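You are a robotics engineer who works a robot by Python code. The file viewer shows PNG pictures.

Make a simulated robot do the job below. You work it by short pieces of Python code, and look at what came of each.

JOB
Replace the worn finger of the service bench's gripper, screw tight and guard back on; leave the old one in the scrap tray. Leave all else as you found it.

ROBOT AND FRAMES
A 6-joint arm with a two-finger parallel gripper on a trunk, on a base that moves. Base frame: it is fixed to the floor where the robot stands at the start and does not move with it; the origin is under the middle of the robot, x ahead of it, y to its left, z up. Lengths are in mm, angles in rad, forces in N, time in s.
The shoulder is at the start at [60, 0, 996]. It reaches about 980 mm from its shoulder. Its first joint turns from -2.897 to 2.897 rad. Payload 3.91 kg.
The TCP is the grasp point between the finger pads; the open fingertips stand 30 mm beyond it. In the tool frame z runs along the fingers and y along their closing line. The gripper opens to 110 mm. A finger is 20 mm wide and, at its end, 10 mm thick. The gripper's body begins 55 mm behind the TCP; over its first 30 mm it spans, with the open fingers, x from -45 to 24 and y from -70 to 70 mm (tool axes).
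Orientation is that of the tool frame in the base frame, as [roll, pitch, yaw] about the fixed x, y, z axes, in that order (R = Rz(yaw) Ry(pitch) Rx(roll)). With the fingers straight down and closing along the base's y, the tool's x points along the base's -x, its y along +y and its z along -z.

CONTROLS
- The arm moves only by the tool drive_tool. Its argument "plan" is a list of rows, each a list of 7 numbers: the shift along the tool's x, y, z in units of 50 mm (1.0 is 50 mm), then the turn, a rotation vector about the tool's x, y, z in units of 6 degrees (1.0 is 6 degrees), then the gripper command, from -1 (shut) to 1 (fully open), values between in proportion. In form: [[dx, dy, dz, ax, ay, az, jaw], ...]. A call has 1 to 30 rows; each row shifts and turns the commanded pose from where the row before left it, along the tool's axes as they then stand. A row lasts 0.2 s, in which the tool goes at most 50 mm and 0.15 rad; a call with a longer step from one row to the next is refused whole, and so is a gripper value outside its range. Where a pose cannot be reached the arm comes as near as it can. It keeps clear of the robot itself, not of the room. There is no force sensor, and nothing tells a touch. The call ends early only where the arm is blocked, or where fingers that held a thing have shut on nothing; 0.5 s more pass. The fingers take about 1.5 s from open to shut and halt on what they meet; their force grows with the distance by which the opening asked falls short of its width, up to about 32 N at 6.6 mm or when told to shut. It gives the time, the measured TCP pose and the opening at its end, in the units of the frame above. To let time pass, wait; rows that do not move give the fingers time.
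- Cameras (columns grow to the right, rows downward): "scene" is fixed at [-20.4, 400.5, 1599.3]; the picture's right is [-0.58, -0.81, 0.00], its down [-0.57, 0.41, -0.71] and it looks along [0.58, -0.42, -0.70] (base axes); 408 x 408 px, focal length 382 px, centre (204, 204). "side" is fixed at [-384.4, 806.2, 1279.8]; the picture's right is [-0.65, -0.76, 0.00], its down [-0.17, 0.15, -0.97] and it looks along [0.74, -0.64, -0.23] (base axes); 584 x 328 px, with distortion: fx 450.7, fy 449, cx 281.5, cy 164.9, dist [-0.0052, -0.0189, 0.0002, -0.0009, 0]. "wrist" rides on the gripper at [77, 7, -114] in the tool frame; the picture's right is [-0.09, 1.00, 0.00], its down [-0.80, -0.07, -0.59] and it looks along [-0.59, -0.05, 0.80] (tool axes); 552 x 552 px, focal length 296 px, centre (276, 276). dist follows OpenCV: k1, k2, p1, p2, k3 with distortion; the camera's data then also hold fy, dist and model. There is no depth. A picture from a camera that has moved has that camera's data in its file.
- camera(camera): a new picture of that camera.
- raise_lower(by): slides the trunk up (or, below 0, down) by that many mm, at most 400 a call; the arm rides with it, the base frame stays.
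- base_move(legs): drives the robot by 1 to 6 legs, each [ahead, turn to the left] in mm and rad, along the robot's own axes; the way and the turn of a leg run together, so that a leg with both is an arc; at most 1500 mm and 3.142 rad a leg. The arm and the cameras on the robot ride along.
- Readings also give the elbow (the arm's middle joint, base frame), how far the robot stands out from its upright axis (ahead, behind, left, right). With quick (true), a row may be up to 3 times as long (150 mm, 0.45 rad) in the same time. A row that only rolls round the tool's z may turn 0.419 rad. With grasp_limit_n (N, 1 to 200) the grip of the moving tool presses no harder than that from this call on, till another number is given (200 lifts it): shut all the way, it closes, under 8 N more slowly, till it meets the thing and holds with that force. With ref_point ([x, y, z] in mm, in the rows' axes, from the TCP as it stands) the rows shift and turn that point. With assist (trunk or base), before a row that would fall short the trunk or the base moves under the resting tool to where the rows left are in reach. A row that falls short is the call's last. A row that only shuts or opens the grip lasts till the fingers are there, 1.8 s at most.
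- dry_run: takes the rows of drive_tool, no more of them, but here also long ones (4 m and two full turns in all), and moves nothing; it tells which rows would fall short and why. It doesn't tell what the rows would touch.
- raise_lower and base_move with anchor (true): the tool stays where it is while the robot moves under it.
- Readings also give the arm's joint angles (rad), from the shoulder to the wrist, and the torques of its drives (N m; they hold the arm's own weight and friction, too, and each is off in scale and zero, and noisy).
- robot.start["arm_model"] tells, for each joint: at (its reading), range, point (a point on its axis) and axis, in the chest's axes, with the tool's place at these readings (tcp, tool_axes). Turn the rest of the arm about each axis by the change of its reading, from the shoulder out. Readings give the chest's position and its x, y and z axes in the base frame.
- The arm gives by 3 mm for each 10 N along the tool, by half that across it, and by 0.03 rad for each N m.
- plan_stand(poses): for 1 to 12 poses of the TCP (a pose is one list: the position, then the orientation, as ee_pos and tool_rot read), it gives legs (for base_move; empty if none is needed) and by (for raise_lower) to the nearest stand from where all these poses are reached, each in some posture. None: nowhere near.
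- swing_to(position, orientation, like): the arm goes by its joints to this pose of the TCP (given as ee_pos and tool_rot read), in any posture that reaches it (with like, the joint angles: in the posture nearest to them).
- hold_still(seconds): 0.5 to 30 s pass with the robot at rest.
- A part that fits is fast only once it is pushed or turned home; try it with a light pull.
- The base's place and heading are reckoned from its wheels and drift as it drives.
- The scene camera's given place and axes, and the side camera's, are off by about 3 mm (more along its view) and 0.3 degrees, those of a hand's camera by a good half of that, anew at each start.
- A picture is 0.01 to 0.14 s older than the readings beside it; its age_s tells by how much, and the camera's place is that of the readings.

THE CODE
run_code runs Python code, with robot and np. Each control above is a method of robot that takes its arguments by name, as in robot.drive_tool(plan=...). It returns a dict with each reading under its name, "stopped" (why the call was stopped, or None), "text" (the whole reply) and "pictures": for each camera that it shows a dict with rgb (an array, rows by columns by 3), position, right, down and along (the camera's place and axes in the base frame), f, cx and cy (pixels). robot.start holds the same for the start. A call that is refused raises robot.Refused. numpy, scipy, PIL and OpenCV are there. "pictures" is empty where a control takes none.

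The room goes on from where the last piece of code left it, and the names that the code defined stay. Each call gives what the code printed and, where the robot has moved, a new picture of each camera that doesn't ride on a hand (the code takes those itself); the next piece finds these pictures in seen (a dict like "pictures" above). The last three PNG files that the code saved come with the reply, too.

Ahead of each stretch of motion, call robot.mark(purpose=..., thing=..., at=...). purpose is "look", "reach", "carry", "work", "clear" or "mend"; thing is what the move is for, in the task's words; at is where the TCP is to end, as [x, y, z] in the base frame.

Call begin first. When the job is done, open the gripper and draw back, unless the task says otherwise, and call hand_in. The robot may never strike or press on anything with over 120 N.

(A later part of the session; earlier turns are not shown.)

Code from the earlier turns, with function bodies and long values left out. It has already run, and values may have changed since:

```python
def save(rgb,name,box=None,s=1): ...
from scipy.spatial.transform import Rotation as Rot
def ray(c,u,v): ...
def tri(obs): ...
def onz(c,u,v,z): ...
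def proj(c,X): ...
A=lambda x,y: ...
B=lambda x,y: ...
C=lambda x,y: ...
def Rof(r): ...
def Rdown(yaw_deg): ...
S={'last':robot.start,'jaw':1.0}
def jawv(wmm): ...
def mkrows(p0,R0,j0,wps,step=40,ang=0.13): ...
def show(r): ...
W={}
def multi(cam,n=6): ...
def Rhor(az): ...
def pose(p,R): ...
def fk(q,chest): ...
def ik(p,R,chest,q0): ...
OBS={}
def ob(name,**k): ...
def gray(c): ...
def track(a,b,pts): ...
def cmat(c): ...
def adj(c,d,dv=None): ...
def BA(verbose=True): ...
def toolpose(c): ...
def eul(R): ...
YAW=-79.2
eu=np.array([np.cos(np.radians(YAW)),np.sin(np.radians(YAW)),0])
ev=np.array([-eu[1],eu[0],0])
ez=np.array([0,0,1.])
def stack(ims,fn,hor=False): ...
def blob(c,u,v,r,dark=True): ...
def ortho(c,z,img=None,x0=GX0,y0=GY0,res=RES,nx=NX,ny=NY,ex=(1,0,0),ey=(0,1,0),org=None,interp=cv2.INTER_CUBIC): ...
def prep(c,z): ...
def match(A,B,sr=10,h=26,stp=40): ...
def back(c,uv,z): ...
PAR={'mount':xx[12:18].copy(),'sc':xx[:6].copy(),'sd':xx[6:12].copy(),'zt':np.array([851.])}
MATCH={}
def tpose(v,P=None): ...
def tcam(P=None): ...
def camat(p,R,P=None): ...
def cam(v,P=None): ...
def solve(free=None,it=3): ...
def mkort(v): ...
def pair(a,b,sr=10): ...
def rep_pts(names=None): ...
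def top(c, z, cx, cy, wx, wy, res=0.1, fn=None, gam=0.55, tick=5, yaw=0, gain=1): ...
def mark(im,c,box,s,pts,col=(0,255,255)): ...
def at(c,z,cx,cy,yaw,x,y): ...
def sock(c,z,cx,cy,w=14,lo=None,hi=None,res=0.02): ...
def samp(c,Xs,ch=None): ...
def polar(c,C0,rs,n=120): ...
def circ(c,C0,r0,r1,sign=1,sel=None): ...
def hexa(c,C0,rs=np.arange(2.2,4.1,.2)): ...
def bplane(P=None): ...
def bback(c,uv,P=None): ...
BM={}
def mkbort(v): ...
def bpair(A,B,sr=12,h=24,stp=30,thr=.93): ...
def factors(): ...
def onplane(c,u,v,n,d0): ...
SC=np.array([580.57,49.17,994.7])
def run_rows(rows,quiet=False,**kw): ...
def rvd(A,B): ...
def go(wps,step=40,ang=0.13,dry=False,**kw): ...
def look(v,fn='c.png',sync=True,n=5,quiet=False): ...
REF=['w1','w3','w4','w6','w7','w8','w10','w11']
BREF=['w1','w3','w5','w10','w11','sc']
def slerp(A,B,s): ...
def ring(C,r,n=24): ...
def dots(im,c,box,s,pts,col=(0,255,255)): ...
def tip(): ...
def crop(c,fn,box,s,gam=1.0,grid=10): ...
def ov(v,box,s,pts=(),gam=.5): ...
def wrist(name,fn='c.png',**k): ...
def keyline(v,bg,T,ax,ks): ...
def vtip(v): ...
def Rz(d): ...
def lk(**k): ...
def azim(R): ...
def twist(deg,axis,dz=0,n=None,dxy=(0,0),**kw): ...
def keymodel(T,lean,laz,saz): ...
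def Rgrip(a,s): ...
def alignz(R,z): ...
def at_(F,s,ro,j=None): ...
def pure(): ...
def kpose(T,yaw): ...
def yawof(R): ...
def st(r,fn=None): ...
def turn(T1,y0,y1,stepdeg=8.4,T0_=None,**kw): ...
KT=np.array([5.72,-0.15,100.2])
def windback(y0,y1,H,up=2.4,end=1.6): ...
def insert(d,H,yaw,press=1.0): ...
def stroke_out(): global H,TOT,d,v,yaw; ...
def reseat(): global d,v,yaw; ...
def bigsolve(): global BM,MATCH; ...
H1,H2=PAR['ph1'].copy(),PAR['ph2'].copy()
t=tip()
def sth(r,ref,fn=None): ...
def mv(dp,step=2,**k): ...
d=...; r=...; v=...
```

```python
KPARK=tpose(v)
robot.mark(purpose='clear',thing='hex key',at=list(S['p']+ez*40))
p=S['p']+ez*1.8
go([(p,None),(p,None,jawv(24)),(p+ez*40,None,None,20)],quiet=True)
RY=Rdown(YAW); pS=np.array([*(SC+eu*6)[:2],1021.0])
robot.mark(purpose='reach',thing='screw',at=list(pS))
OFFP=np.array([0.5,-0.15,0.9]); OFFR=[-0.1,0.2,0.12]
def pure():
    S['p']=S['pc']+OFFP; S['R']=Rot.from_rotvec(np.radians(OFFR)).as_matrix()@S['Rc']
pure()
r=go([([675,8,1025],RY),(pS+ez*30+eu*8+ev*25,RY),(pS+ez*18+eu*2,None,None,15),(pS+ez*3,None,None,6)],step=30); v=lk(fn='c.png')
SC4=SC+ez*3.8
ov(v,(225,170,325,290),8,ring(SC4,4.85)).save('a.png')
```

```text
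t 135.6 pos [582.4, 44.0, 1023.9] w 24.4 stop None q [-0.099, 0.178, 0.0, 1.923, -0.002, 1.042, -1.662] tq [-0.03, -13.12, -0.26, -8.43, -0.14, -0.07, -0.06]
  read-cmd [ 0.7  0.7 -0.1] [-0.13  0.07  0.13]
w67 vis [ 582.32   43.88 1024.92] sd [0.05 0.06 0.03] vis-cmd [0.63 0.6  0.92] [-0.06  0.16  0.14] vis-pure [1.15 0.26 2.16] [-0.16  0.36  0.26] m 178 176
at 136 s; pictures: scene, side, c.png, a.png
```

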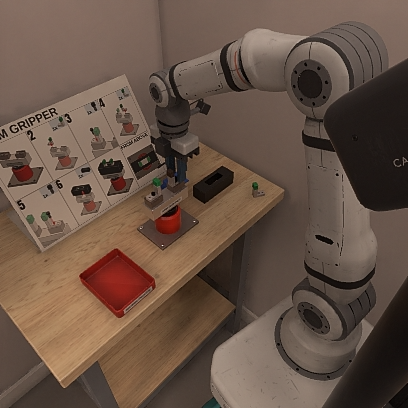

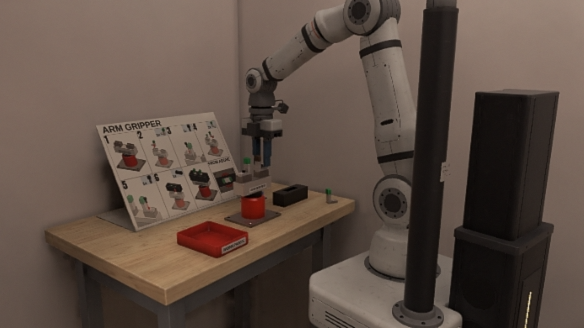

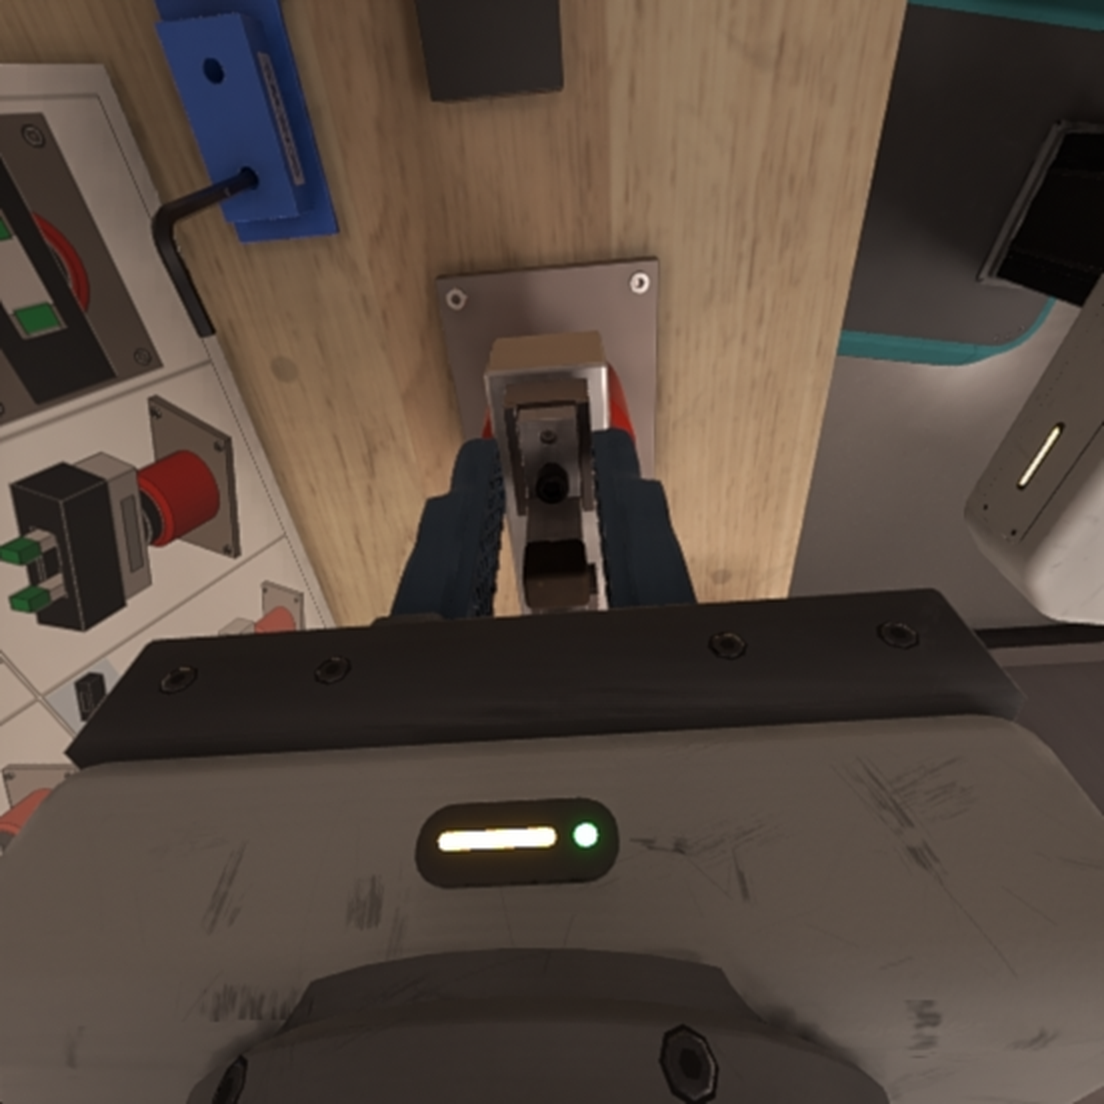

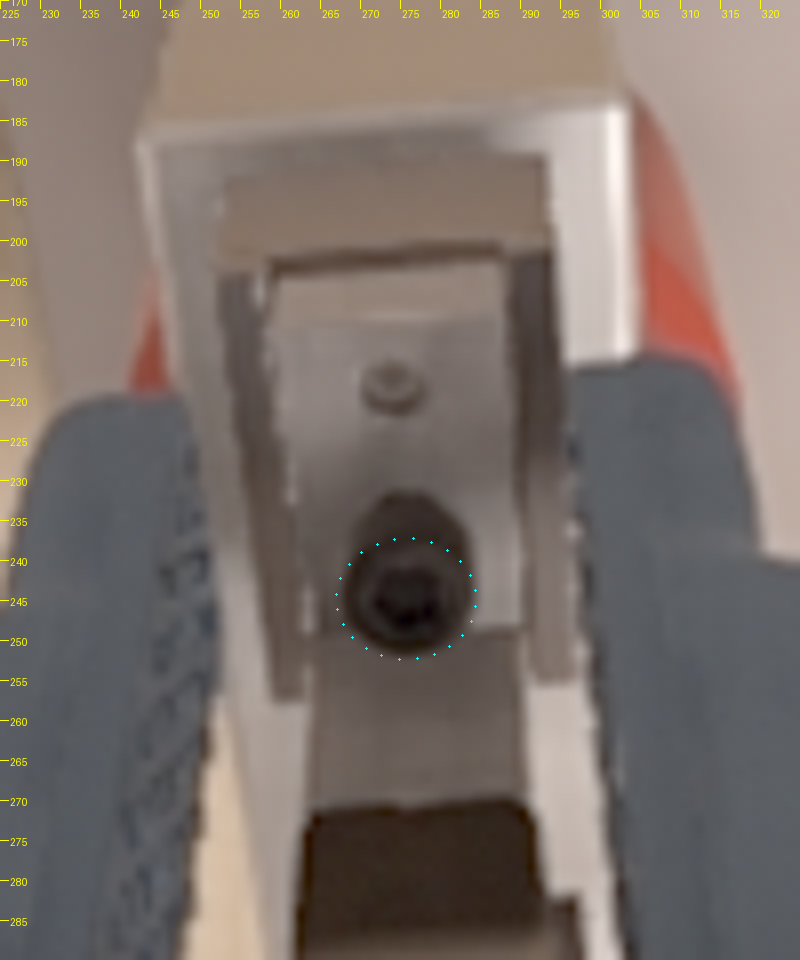

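```python
def servo(target,v,g=0.7,step=2,**k):
    e=tpose(v)[0]-S['p']; return go([(np.array(target)-g*e,None,None,step)],quiet=True,**k)
def rep(r,ref,fn=None):
    v=lk(quiet=True,fn=fn); p,R=tpose(v); e=p-ref; print(v,'t',r['time_s'],'off uvz',np.round([e@eu,e@ev,e[2]],2),'vis-cmd',(p-S['p']).round(2),rvd(R,S['R']),'tq',r['joint torques'],'w',r['width'],r['stopped'] or ''); return v
r=servo(pS,v); v=rep(r,pS)
e=tpose(v)[0]-pS
if e@eu>-1.5 and abs(e@ev)<1.2:
    r=go([(S['p'],None,-1)],quiet=True); v=rep(r,pS); vS0=v
    p,R=tpose(v); ST=R.T@(SC4-p); print('head top in tool',ST)
    if 7.5<r['width']<10.5:
        robot.mark(purpose='work',thing='screw',at=list(pS+ez*14))
        r=mv([0,0,4],1.5); v=rep(r,pS)
    stack([ov(vS0,(235,190,315,290),7,ring(SC4,4.85)),ov(v,(235,190,315,290),7,ring(SC4,4.85))],'a.png',True)
```

```text
w68 t 136.2 off uvz [ 0.46  0.04 -0.21] vis-cmd [ 0.56 -0.02  0.44] [-0.06  0.13  0.15] tq [0.18, -14.03, -0.15, -8.34, -0.13, -0.08, -0.08] w 24.4 
w69 t 137.0 off uvz [ 0.4   0.39 -0.23] vis-cmd [0.89 0.1  0.41] [-0.07  0.16 -0.35] tq [-0.4, -13.58, -0.19, -8.66, -0.1, -0.01, -0.06] w 8.5 
head top in tool [-6.41118104  0.35973822 22.26702683]
w70 t 137.9 off uvz [-0.06 -0.53  3.41] vis-cmd [-0.09  0.38  0.05] [-0.08  0.14 -0.34] tq [0.03, -13.25, -0.23, -8.96, -0.06, 0.07, -0.1] w 8.5
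at 138 s; pictures: scene, side, a.png
```

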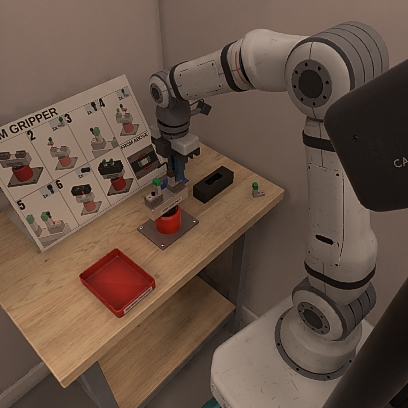

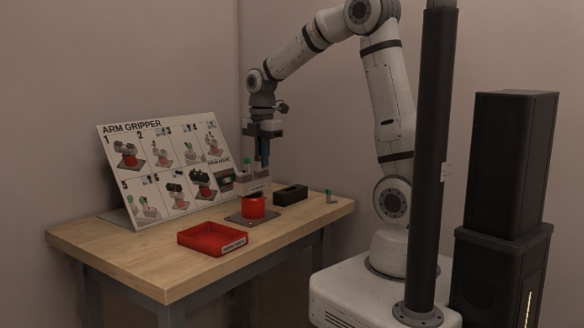

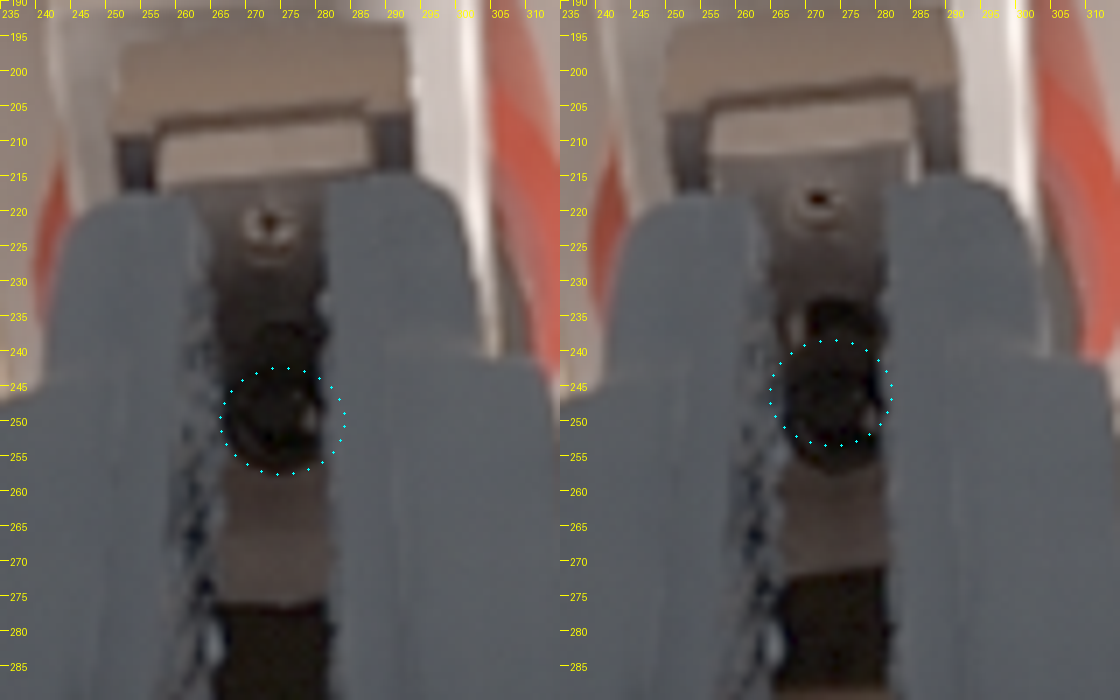

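```python
r=go([(S['p']+ev*.4+eu*.3+ez*3,None,None,3),(S['p']+ev*.4+eu*.3+ez*14,None,None,4)],quiet=True); v=rep(r,pS)
W['sdx']=multi('side',6);W['scx']=multi('scene',6)
p,R=tpose(v); sp=[p+R@(ST*[1,0,1]+[0,0,k]) for k in (6,12,18)]
stack([ov(v,(235,180,315,280),7,sp),ov('scx',(160,150,190,190),14,sp),ov('sdx',(245,140,275,180),14,sp)],'a.png',True);
```

```text
w71 t 139.2 off uvz [ 0.49  0.06 16.69] vis-cmd [ 0.14  0.17 -0.67] [-0.08  0.19 -0.36] tq [-0.58, -13.26, -0.25, -8.99, -0.12, -0.01, -0.04] w 8.5
at 139 s; pictures: scene, side, a.png
```

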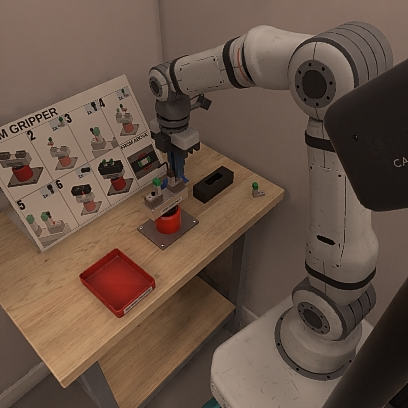

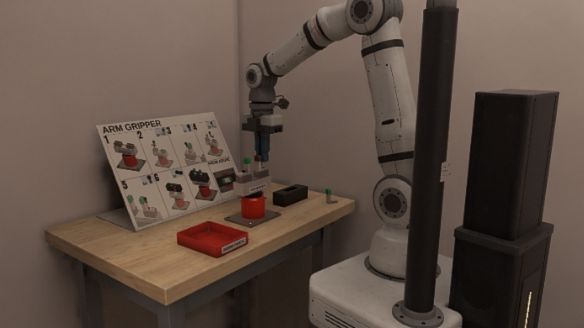

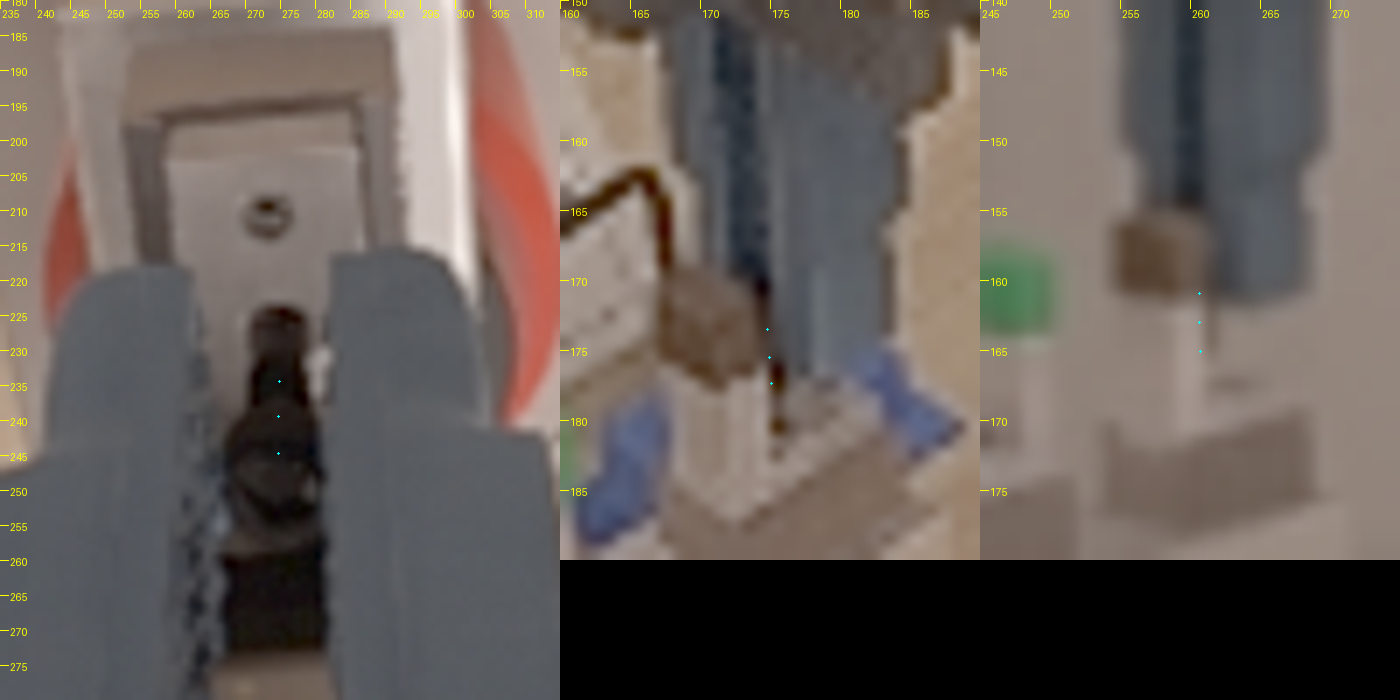

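```python
KTkey=KT.copy(); KT=np.array([-6.4,0.0,40.3]); 
robot.mark(purpose='carry',thing='screw',at=list(kpose(H1-ez*10,YAW)[0]))
t=tip()
r=go([kpose(t+eu*10+ez*3,YAW),kpose(t+eu*35+ev*35+ez*2,YAW),kpose(H1+ez*85-ev*30,YAW),kpose(H1+ez*40-ev*3,YAW),(*kpose(H1+ez*12,YAW),None,15),(*kpose(H1+ez*3,YAW),None,5)],step=30,quiet=True); v,d=sth(r,H1,'c.png')
p,R=tpose(v)
ov(v,(245,205,305,270),12,ring(H1,3.4)+ring(vtip(v),3,12)+ring(vtip(v)+ez*18,4.85,12),.45).save('a.png')
```

```text
w72 t 142.2 tip [-0.37 -0.22  3.35] cmd [ 0. -0.  3.] yaw 280.5 [-0.08  0.13 -0.33] tq [-0.05, -21.16, -0.26, -8.16, -0.12, -0.08, -0.07] w 8.5
at 142 s; pictures: scene, side, c.png, a.png
```

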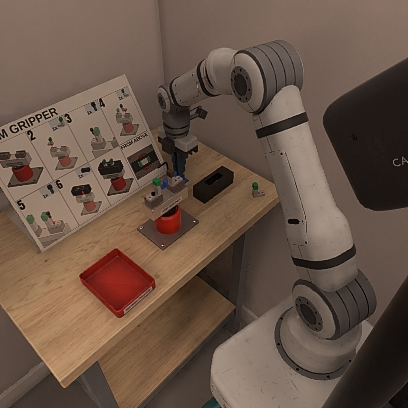

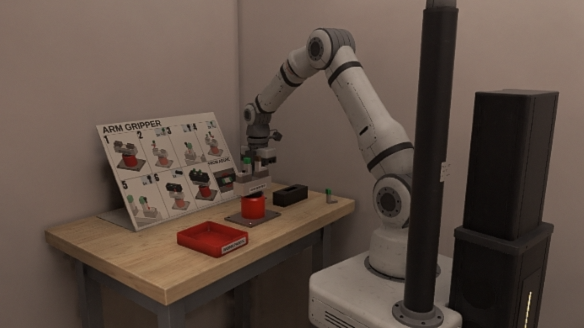

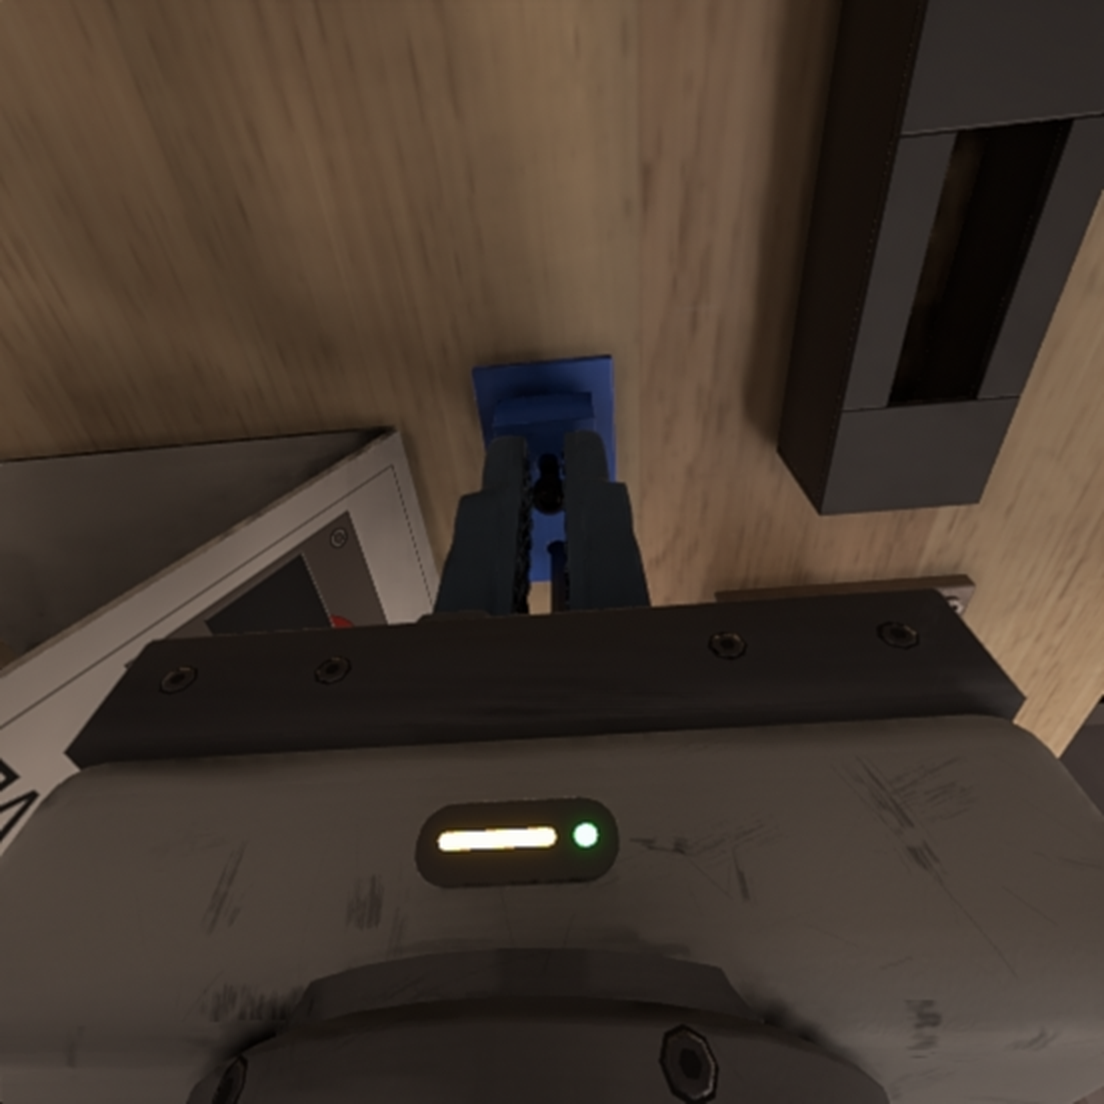

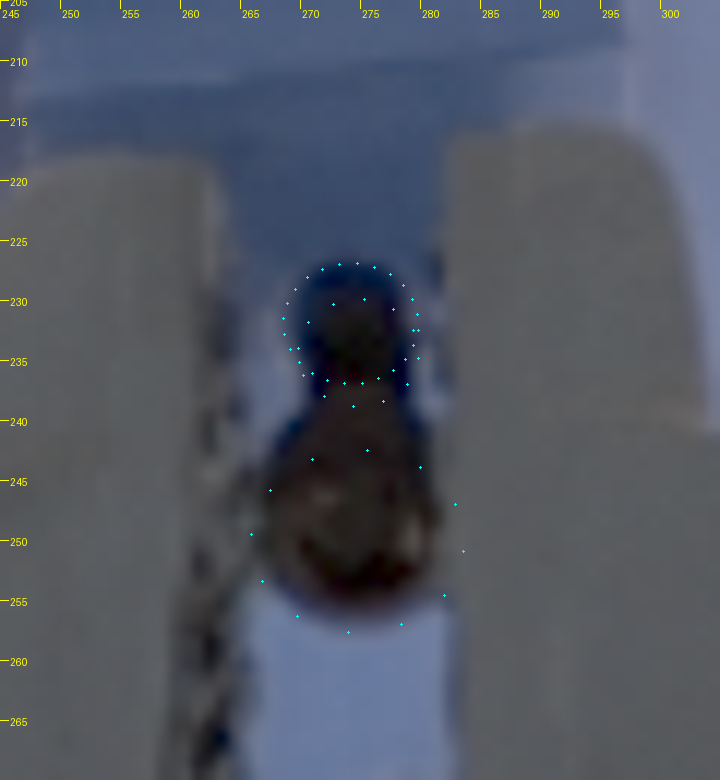

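```python
r=go([(S['p']+[-.7*d[0],-.7*d[1],-2.5],None),(S['p']+[-.7*d[0],-.7*d[1],-5.5],None,None,1.6)],quiet=True); v,d=sth(r,H1)
if d[2]<-1.3 and r['joint torques'][3]<-7.3:
    r=mv([-.5*d[0],-.5*d[1],-9.6-d[2]],2.6); v,d=sth(r,H1)
ov(v,(245,205,305,270),12,ring(H1,3.4)+ring(vtip(v)+ez*18,4.85,12),.45).save('a.png')
```

```text
w73 t 143.0 tip [ 0.36  0.32 -1.85] cmd [ 0.26  0.15 -2.5 ] yaw 280.5 [-0.03  0.14 -0.33] tq [-0.24, -21.77, -0.2, -7.9, -0.13, -0.07, -0.04] w 8.5 
w74 t 144.0 tip [-0.22  0.6  -9.84] cmd [ 8.000e-02 -1.000e-02 -1.025e+01] yaw 280.5 [-0.02  0.13 -0.31] tq [-0.15, -21.76, -0.03, -7.89, -0.18, -0.05, 0.0] w 8.5
at 144 s; pictures: scene, side, a.png
```

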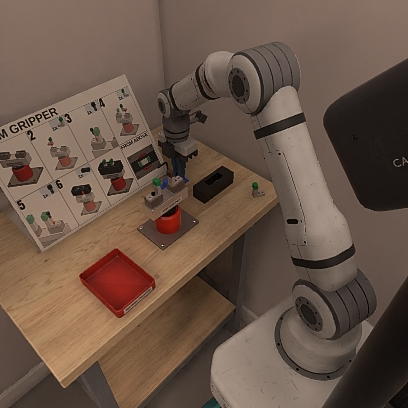

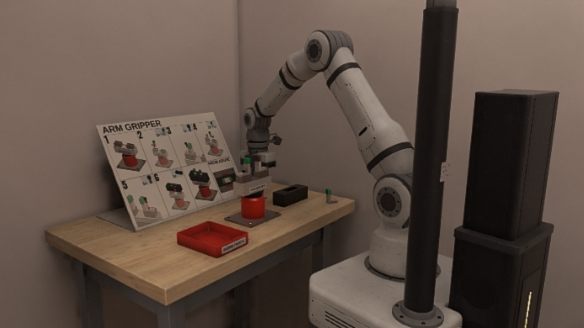

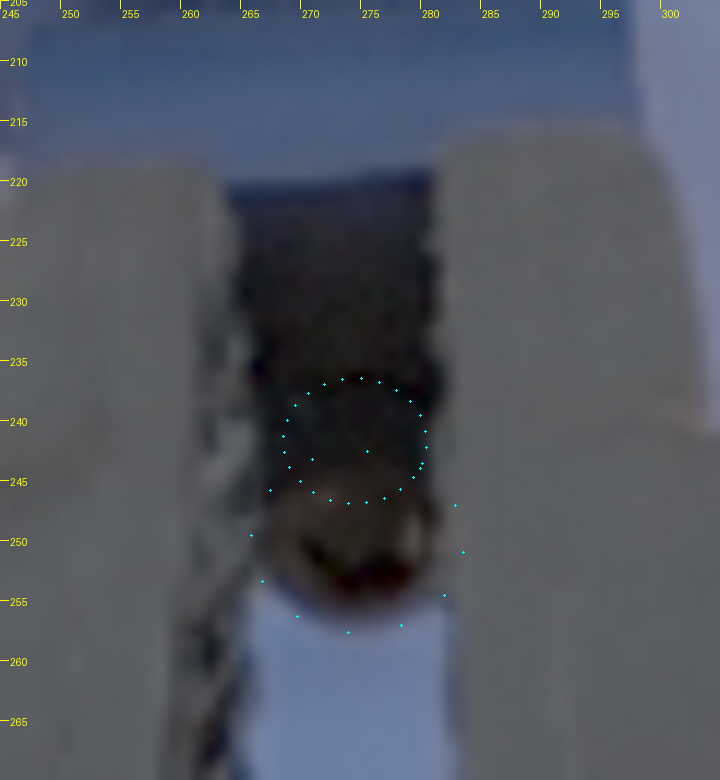

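```python
robot.mark(purpose='clear',thing='screw',at=list(S['p']+ez*45))
p=S['p'].copy()
go([(p+ez*.5,None,jawv(16)),(p+ez*.5,None,jawv(22)),(p+ez*45,None,jawv(30),23)],quiet=True)
pF=np.array([*(SC-eu*12.7)[:2],1033.0])
robot.mark(purpose='reach',thing='worn finger',at=list(pF))
r=go([([690,-35,1010],RY),([630,15,1062],None),(pF+ez*32+eu*6+ev*4,None),(pF+ez*20,None),(pF+ez*2,None,None,9)],step=32,quiet=True); v=rep(r,pF,'c.png')
```

```text
w75 t 148.2 off uvz [-0.72  0.68  2.84] vis-cmd [0.54 0.84 0.84] [-0.08  0.28 -0.35] tq [-0.73, -13.78, -0.2, -8.26, -0.08, -0.08, 0.01] w 29.7
at 148 s; pictures: scene, side, c.png
```

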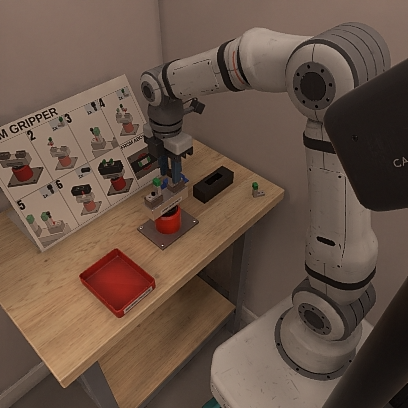

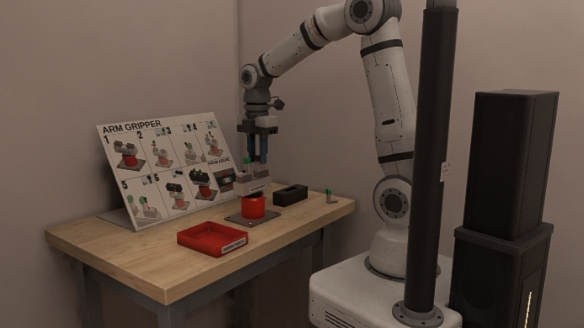

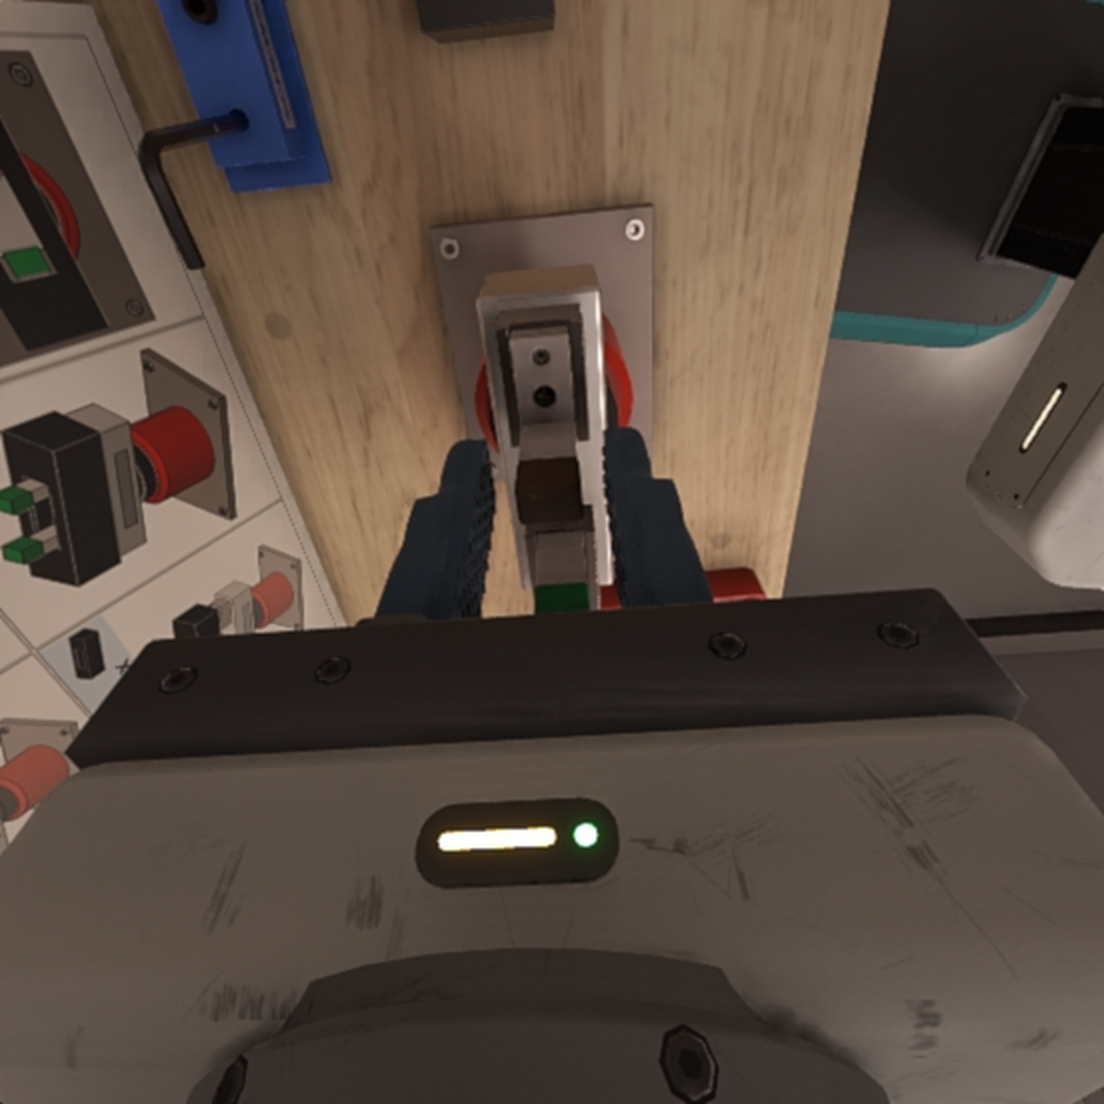

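```python
r=servo(pF+ev*.3,v); r=go([(S['p'],None,-1)],quiet=True); v=rep(r,pF); vF=v
robot.mark(purpose='work',thing='worn finger',at=list(pF+ez*15))
r=go([(S['p']+ez*6,None,None,2),(S['p']+ez*16,None,None,4)],quiet=True); v=rep(r,pF); vF2=v
stack([ov(vF,(225,130,325,290),6),ov(v,(225,130,325,290),6)],'a.png',True)
for vv,uvs in (('w34',[(27,126),(123,122),(149,230),(71,234)]),):
    print([onz(cam(vv),*uv,880) for uv in uvs])
print([tri([(cam('w34'),*a),(cam('w42'),*b)]) for a,b in (((122,123),(441,177)),((148,231),(503,11)),((27,127),(536,178)))])
```

```text
w76 t 149.7 off uvz [-0.59  0.62 -0.59] vis-cmd [ 0.58  1.22 -0.01] [-0.05  0.21 -0.35] tq [-0.3, -13.55, -0.12, -8.54, -0.1, 0.01, -0.06] w 15.9 
w77 t 151.2 off uvz [-0.53 -0.6  15.56] vis-cmd [-0.6   0.94  0.14] [-0.06  0.18 -0.36] tq [-0.42, -12.78, -0.1, -9.12, -0.17, 0.05, -0.03] w 15.9 
[array([545.3, 332.7, 880. ]), array([569.6, 224. , 880. ]), array([439. , 200.1, 880. ]), array([413.2, 306.9, 880. ])]
[(array([567.2, 226.8, 886. ]), [4.3, 4.3]), (array([433.3, 205.8, 876.2]), [3.0, 3.0]), (array([542.4, 337. , 877.6]), [2.0, 2.0])]
at 151 s; pictures: scene, side, a.png
```

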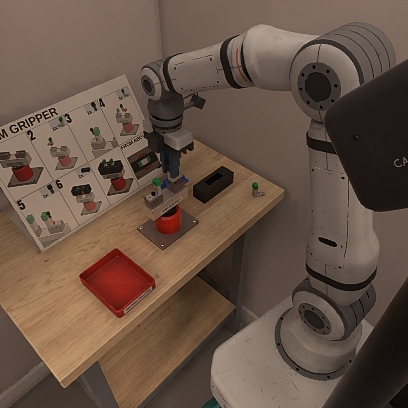

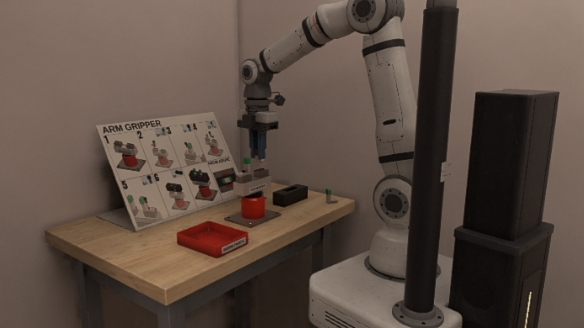

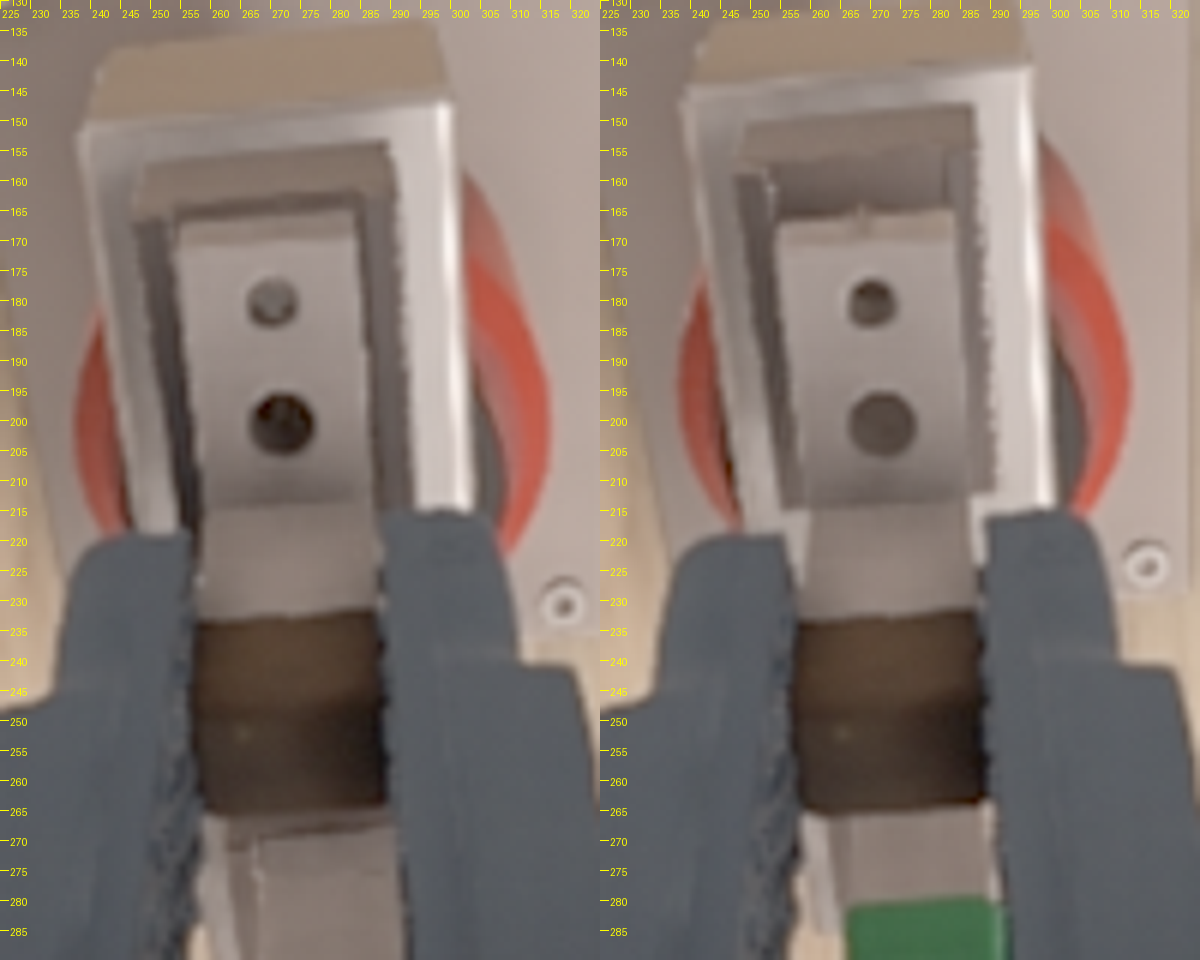

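```python
pT=np.array([492,268,904.])
robot.mark(purpose='carry',thing='worn finger',at=list(pT))
p=S['p'].copy()
r=go([(p-ev*22-eu*4,None),(p-ev*42-eu*30,None)],step=25,quiet=True); v=rep(r,pF); vE=v
stack([top(cam(v),z,580.6,49.2,36,56,res=0.08,yaw=10.8,gam=0.5) for z in (981.5,988)],'a.png',True)
r=go([([515,160,1030],None),([497,235,975],None),(pT+ez*35,None),(pT+ez*3,None,None,16)],step=38,quiet=True); v=rep(r,pT,'c.png')
```

```text
w78 t 152.4 off uvz [-29.93 -41.78  15.23] vis-cmd [ 0.31  0.5  -0.18] [-0.07  0.23 -0.35] tq [-0.32, -11.17, -0.22, -8.66, -0.14, -0.03, -0.01] w 15.9 
w79 t 154.9 off uvz [-0.59  0.64  3.72] vis-cmd [0.52 0.7  0.72] [-0.01 -0.04 -0.37] tq [-0.83, -15.47, -0.27, -7.5, -0.15, -0.07, -0.01] w 15.9
at 155 s; pictures: scene, side, a.png, c.png
```

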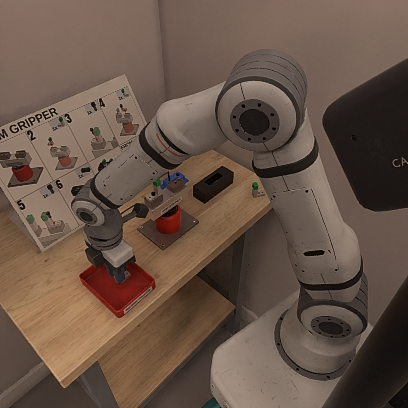

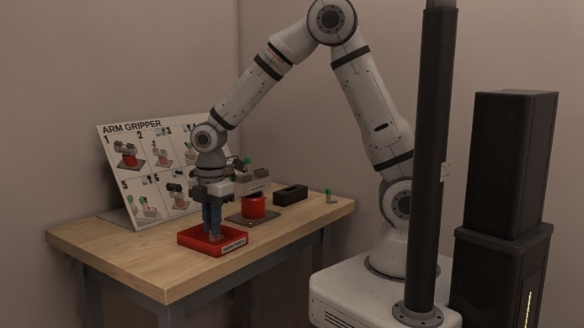

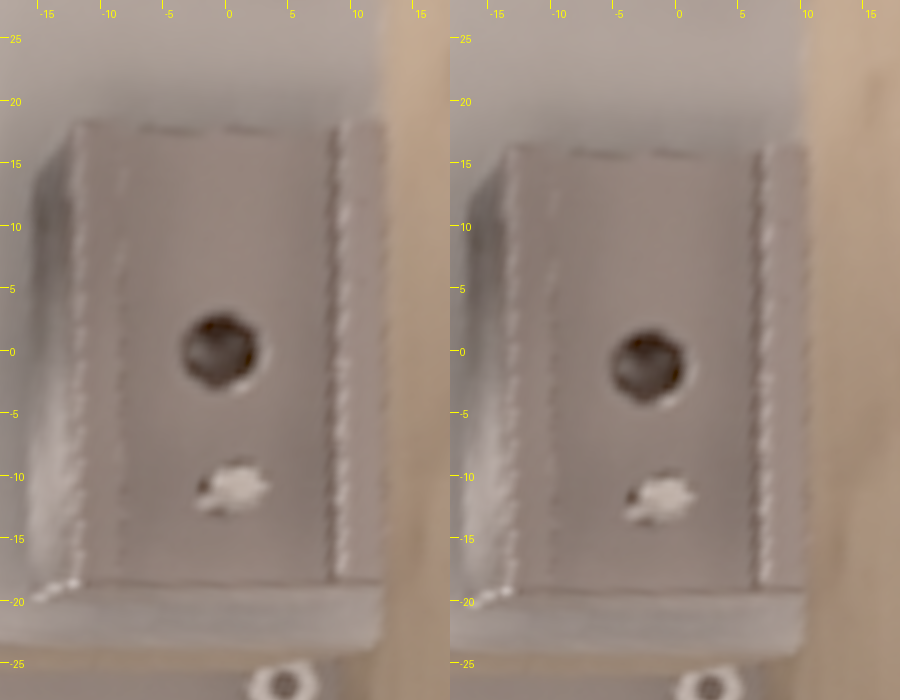

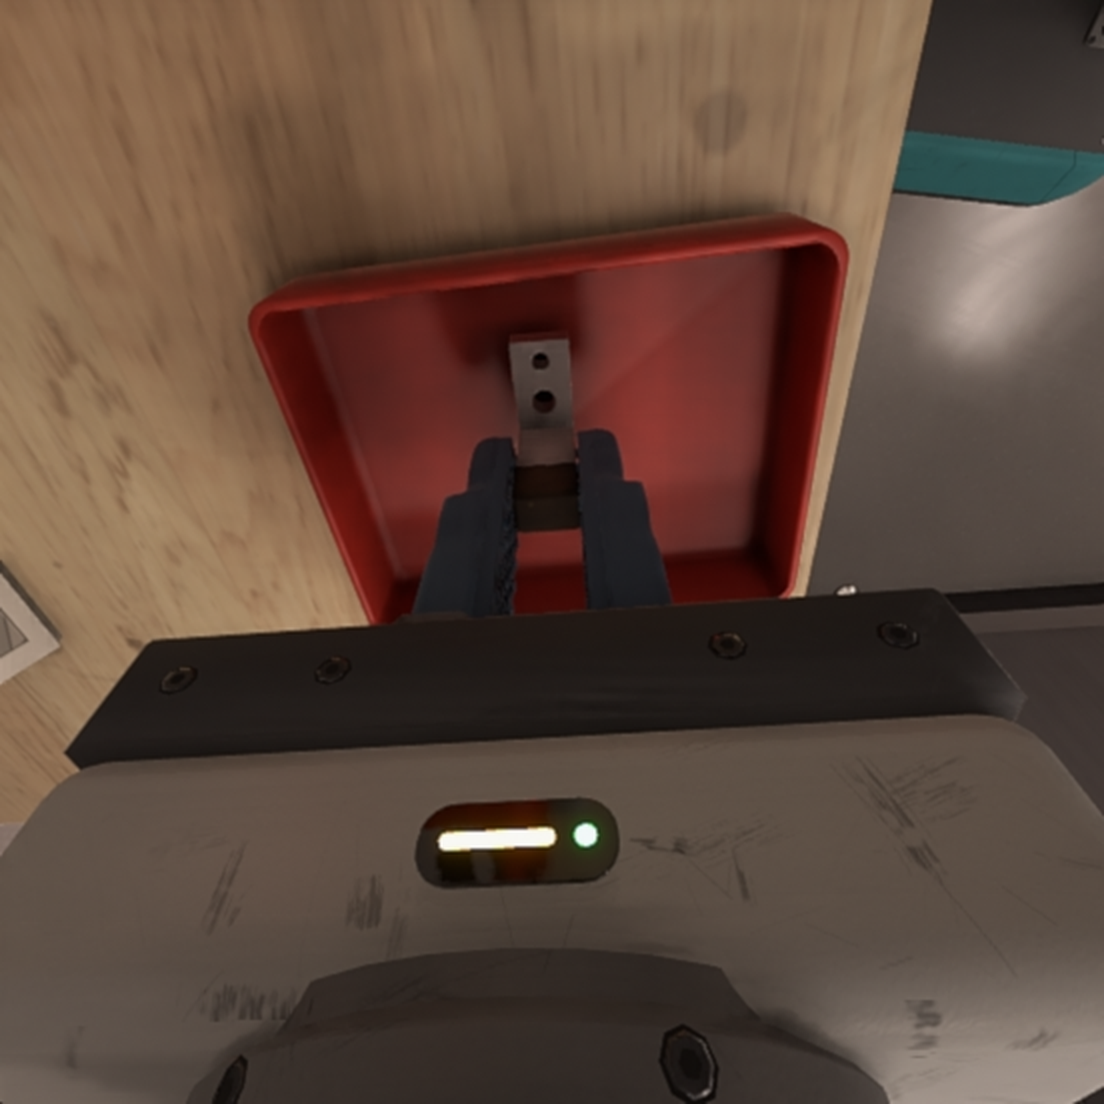

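```python
r=mv([0,0,-3.6],1.3); v=rep(r,pT)
def lineplane(c,a,b):
    p,d1=ray(c,*a);_,d2=ray(c,*b);n=np.cross(d1,d2);n/=np.linalg.norm(n);return n,n@p
i1=ov('w34',(320,230,360,290),9,gam=.6); i2=ov('sc',(235,295,300,355),9,gam=.6); i3=ov('w0',(200,0,300,180),3,gam=.6)
stack([i1,i2,i3],'a.png',True)
p,R=tpose('w13'); g=[p+R@[x,7,z] for x in (60,80,100,120) for z in (-100,-120,-140,-160)]
p7,R7=tpose('w7'); g7=[p7+R7@[x,7,z] for x in (60,80,100,120) for z in (-100,-120,-140,-160)]
stack([ov('sd13',(290,135,335,185),11,g),ov('sc13',(205,140,255,190),11,g),ov('sd7',(245,105,285,145),11,g7)],'b.png',True);
```

```text
w80 t 155.6 off uvz [-0.37 -0.1   1.56] vis-cmd [-0.17  0.35  2.16] [ 0.06 -0.15 -0.35] tq [0.06, -14.23, -0.09, -5.27, -0.29, 0.15, 0.0] w 15.9
at 156 s; pictures: scene, side, a.png, b.png
```

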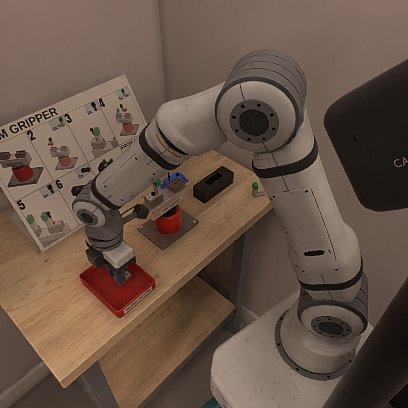

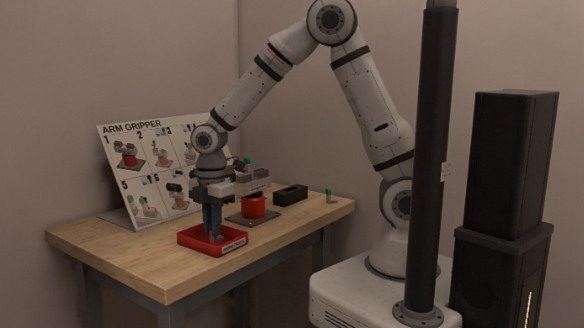

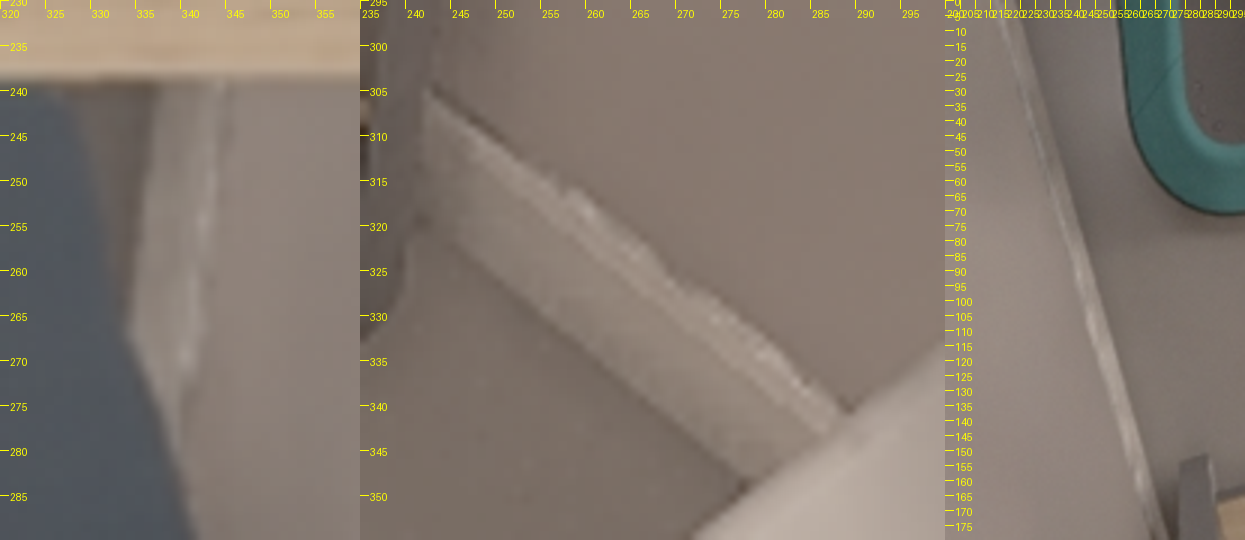

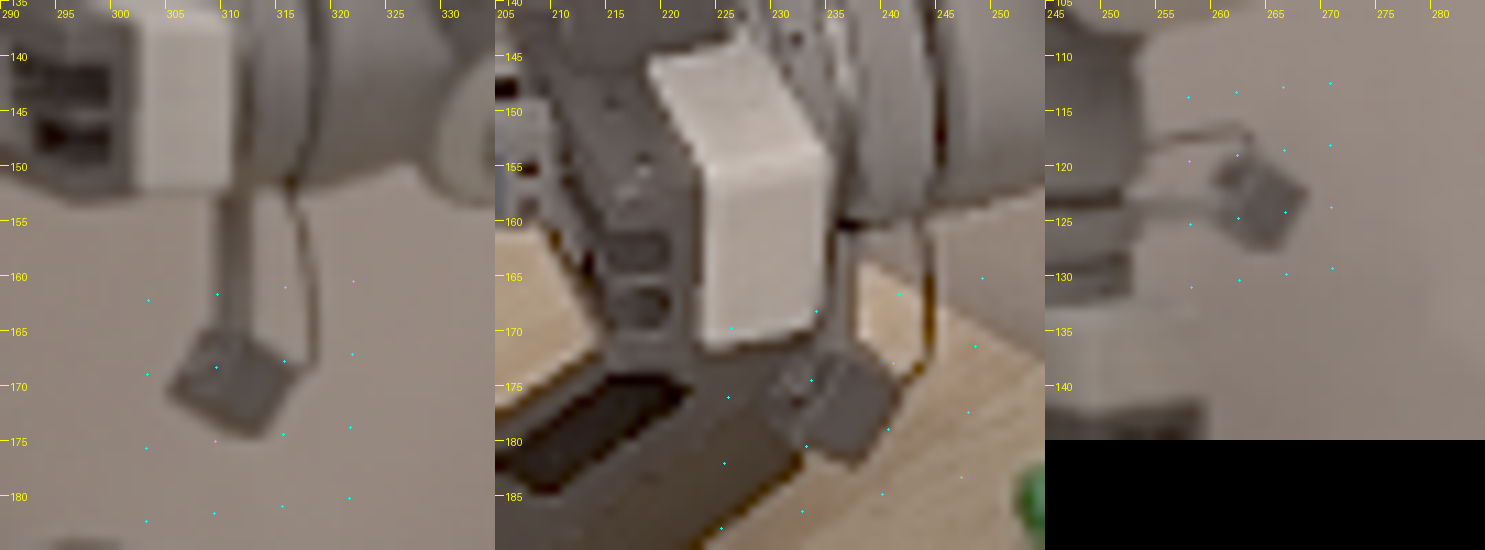

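```python
n1,d1=lineplane(cam('sc'),(242.5,304.7),(289.5,341)); n2,d2=lineplane(cam('w0'),(215,0),(270.5,180)); n3,d3=lineplane(cam('w34'),(345.3,240),(342,272))
for x in (400,500,600):
    print(x,np.linalg.lstsq(np.array([n1[1:],n2[1:],n3[1:]]),np.array([d1-n1[0]*x,d2-n2[0]*x,d3-n3[0]*x]),rcond=None)[0])
print('skirting foot',onz(cam('sc'),242,319.5,0),onz(cam('sc'),278,348.5,0),onz(cam('w34'),337.5,240,0))
rep_pts(['fh1','fh2','fc1','fc2'])
F1,F2=PAR['pfh1'],PAR['pfh2']; fy=np.degrees(np.arctan2(*(F1-F2)[[1,0]])); print(fy)
RS=Rdown(fy); pN=F2-RS[:,0]*12.7; pN[2]=PAR['zt'][0]+53
for y in (-12,26): print(pN+RS@[103,y,-128])
print(onz(cam('w42'),0,0,850))
stack([top(cam(a),z,*pN[:2],30,30,res=0.1,yaw=fy+90) for z in (902,904) for a in ('w6','w1')],'a.png',True);
```

```text
400 [-286.77018056  104.28947889]
500 [-265.80870834  105.5339881 ]
600 [-244.84723611  106.77849731]
skirting foot [ 576.3 -245.9   -0. ] [ 381.5 -283.5    0. ] [ 103.1 -335.4    0. ]
fh1 [ 521.86 -198.03  858.17] {'sc': 0.3, 'w0': 0.1, 'w1': 0.0, 'w2': 0.1, 'w6': 0.1}
fh2 [ 525.43 -187.09  858.2 ] {'w0': 0.5, 'w1': 0.2, 'w2': 0.2, 'w6': 0.2}
fc1 [ 527.15 -205.49  857.37] {'w6': 0.1, 'w1': 0.4}
fc2 [ 512.48 -200.33  857.79] {'w6': 0.1, 'w1': 0.1}
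-108.08294096317306
[ 508.81319967 -276.65957795 1031.36270027]
[ 472.69008848 -264.86462827 1031.36270027]
[ 531.2 -216.   850. ]
at 156 s; pictures: a.png
```

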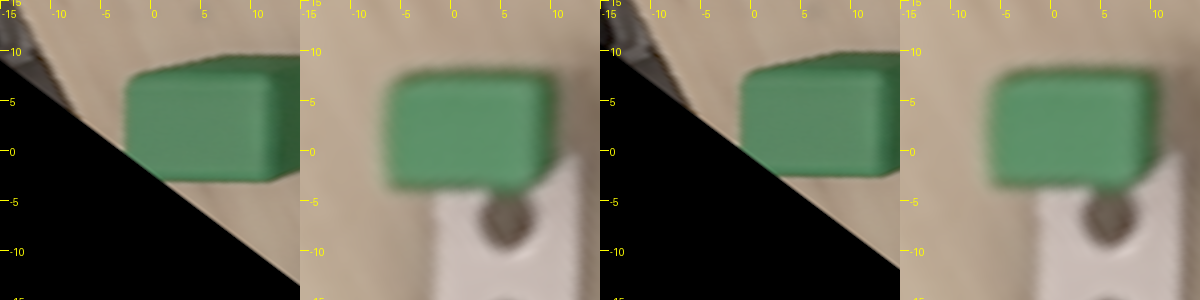

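```python
def Ry(d): return Rot.from_euler('y',d,degrees=True).as_matrix()
LEAN=14
RS=Rdown(fy)@Ry(LEAN); capN=np.array([*pN[:2],PAR['zt'][0]+38.5]); pN=capN-RS[:,2]*14
def wallgap(p,R): return min((q-[500,-264,0])@(-eu) for q in [p+R@a for a in ([103,-12,-128],[103,26,-128],[88,-12,-104],[88,26,-104],[24,70,-55],[24,-70,-55])])
print(RS[:,2],pN,wallgap(pN,RS))
wps=[([486,200,975],None,jawv(32)),([485,90,992],slerp(RY,RS,.3)),([505,-70,975],slerp(RY,RS,.85)),(pN-RS[:,2]*42+[0,10,0],RS),(pN-RS[:,2]*24,None,None,20),(pN-RS[:,2]*3,None,None,8)]
print([round(wallgap(np.array(w[0]),w[1] if w[1] is not None else RS)) for w in wps])
if wallgap(pN,RS)>15:
    robot.mark(purpose='clear',thing='worn finger',at=list(S['p']+ez*45))
    p=S['p']+ez*1.0
    go([(p,None),(p,None,jawv(30)),(p+ez*42,None,None,21)],quiet=True)
    robot.mark(purpose='reach',thing='new finger',at=list(pN))
    r=go(wps,step=42,quiet=True); v=rep(r,pN,'c.png')
```

```text
[-0.07509096 -0.22997294 -0.97029573] [ 530.4276964  -171.80259242  902.44684044] 18.67188318119968
[392, 256, 117, 37, 24, 19]
w81 t 160.8 off uvz [-2.08 -0.77  1.69] vis-cmd [-1.37  1.21 -1.22] [ 0.02  0.11 -0.2 ] tq [0.07, -15.36, -0.16, -6.65, -0.32, 0.03, -0.04] w 32.8
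at 161 s; pictures: scene, side, c.png
```

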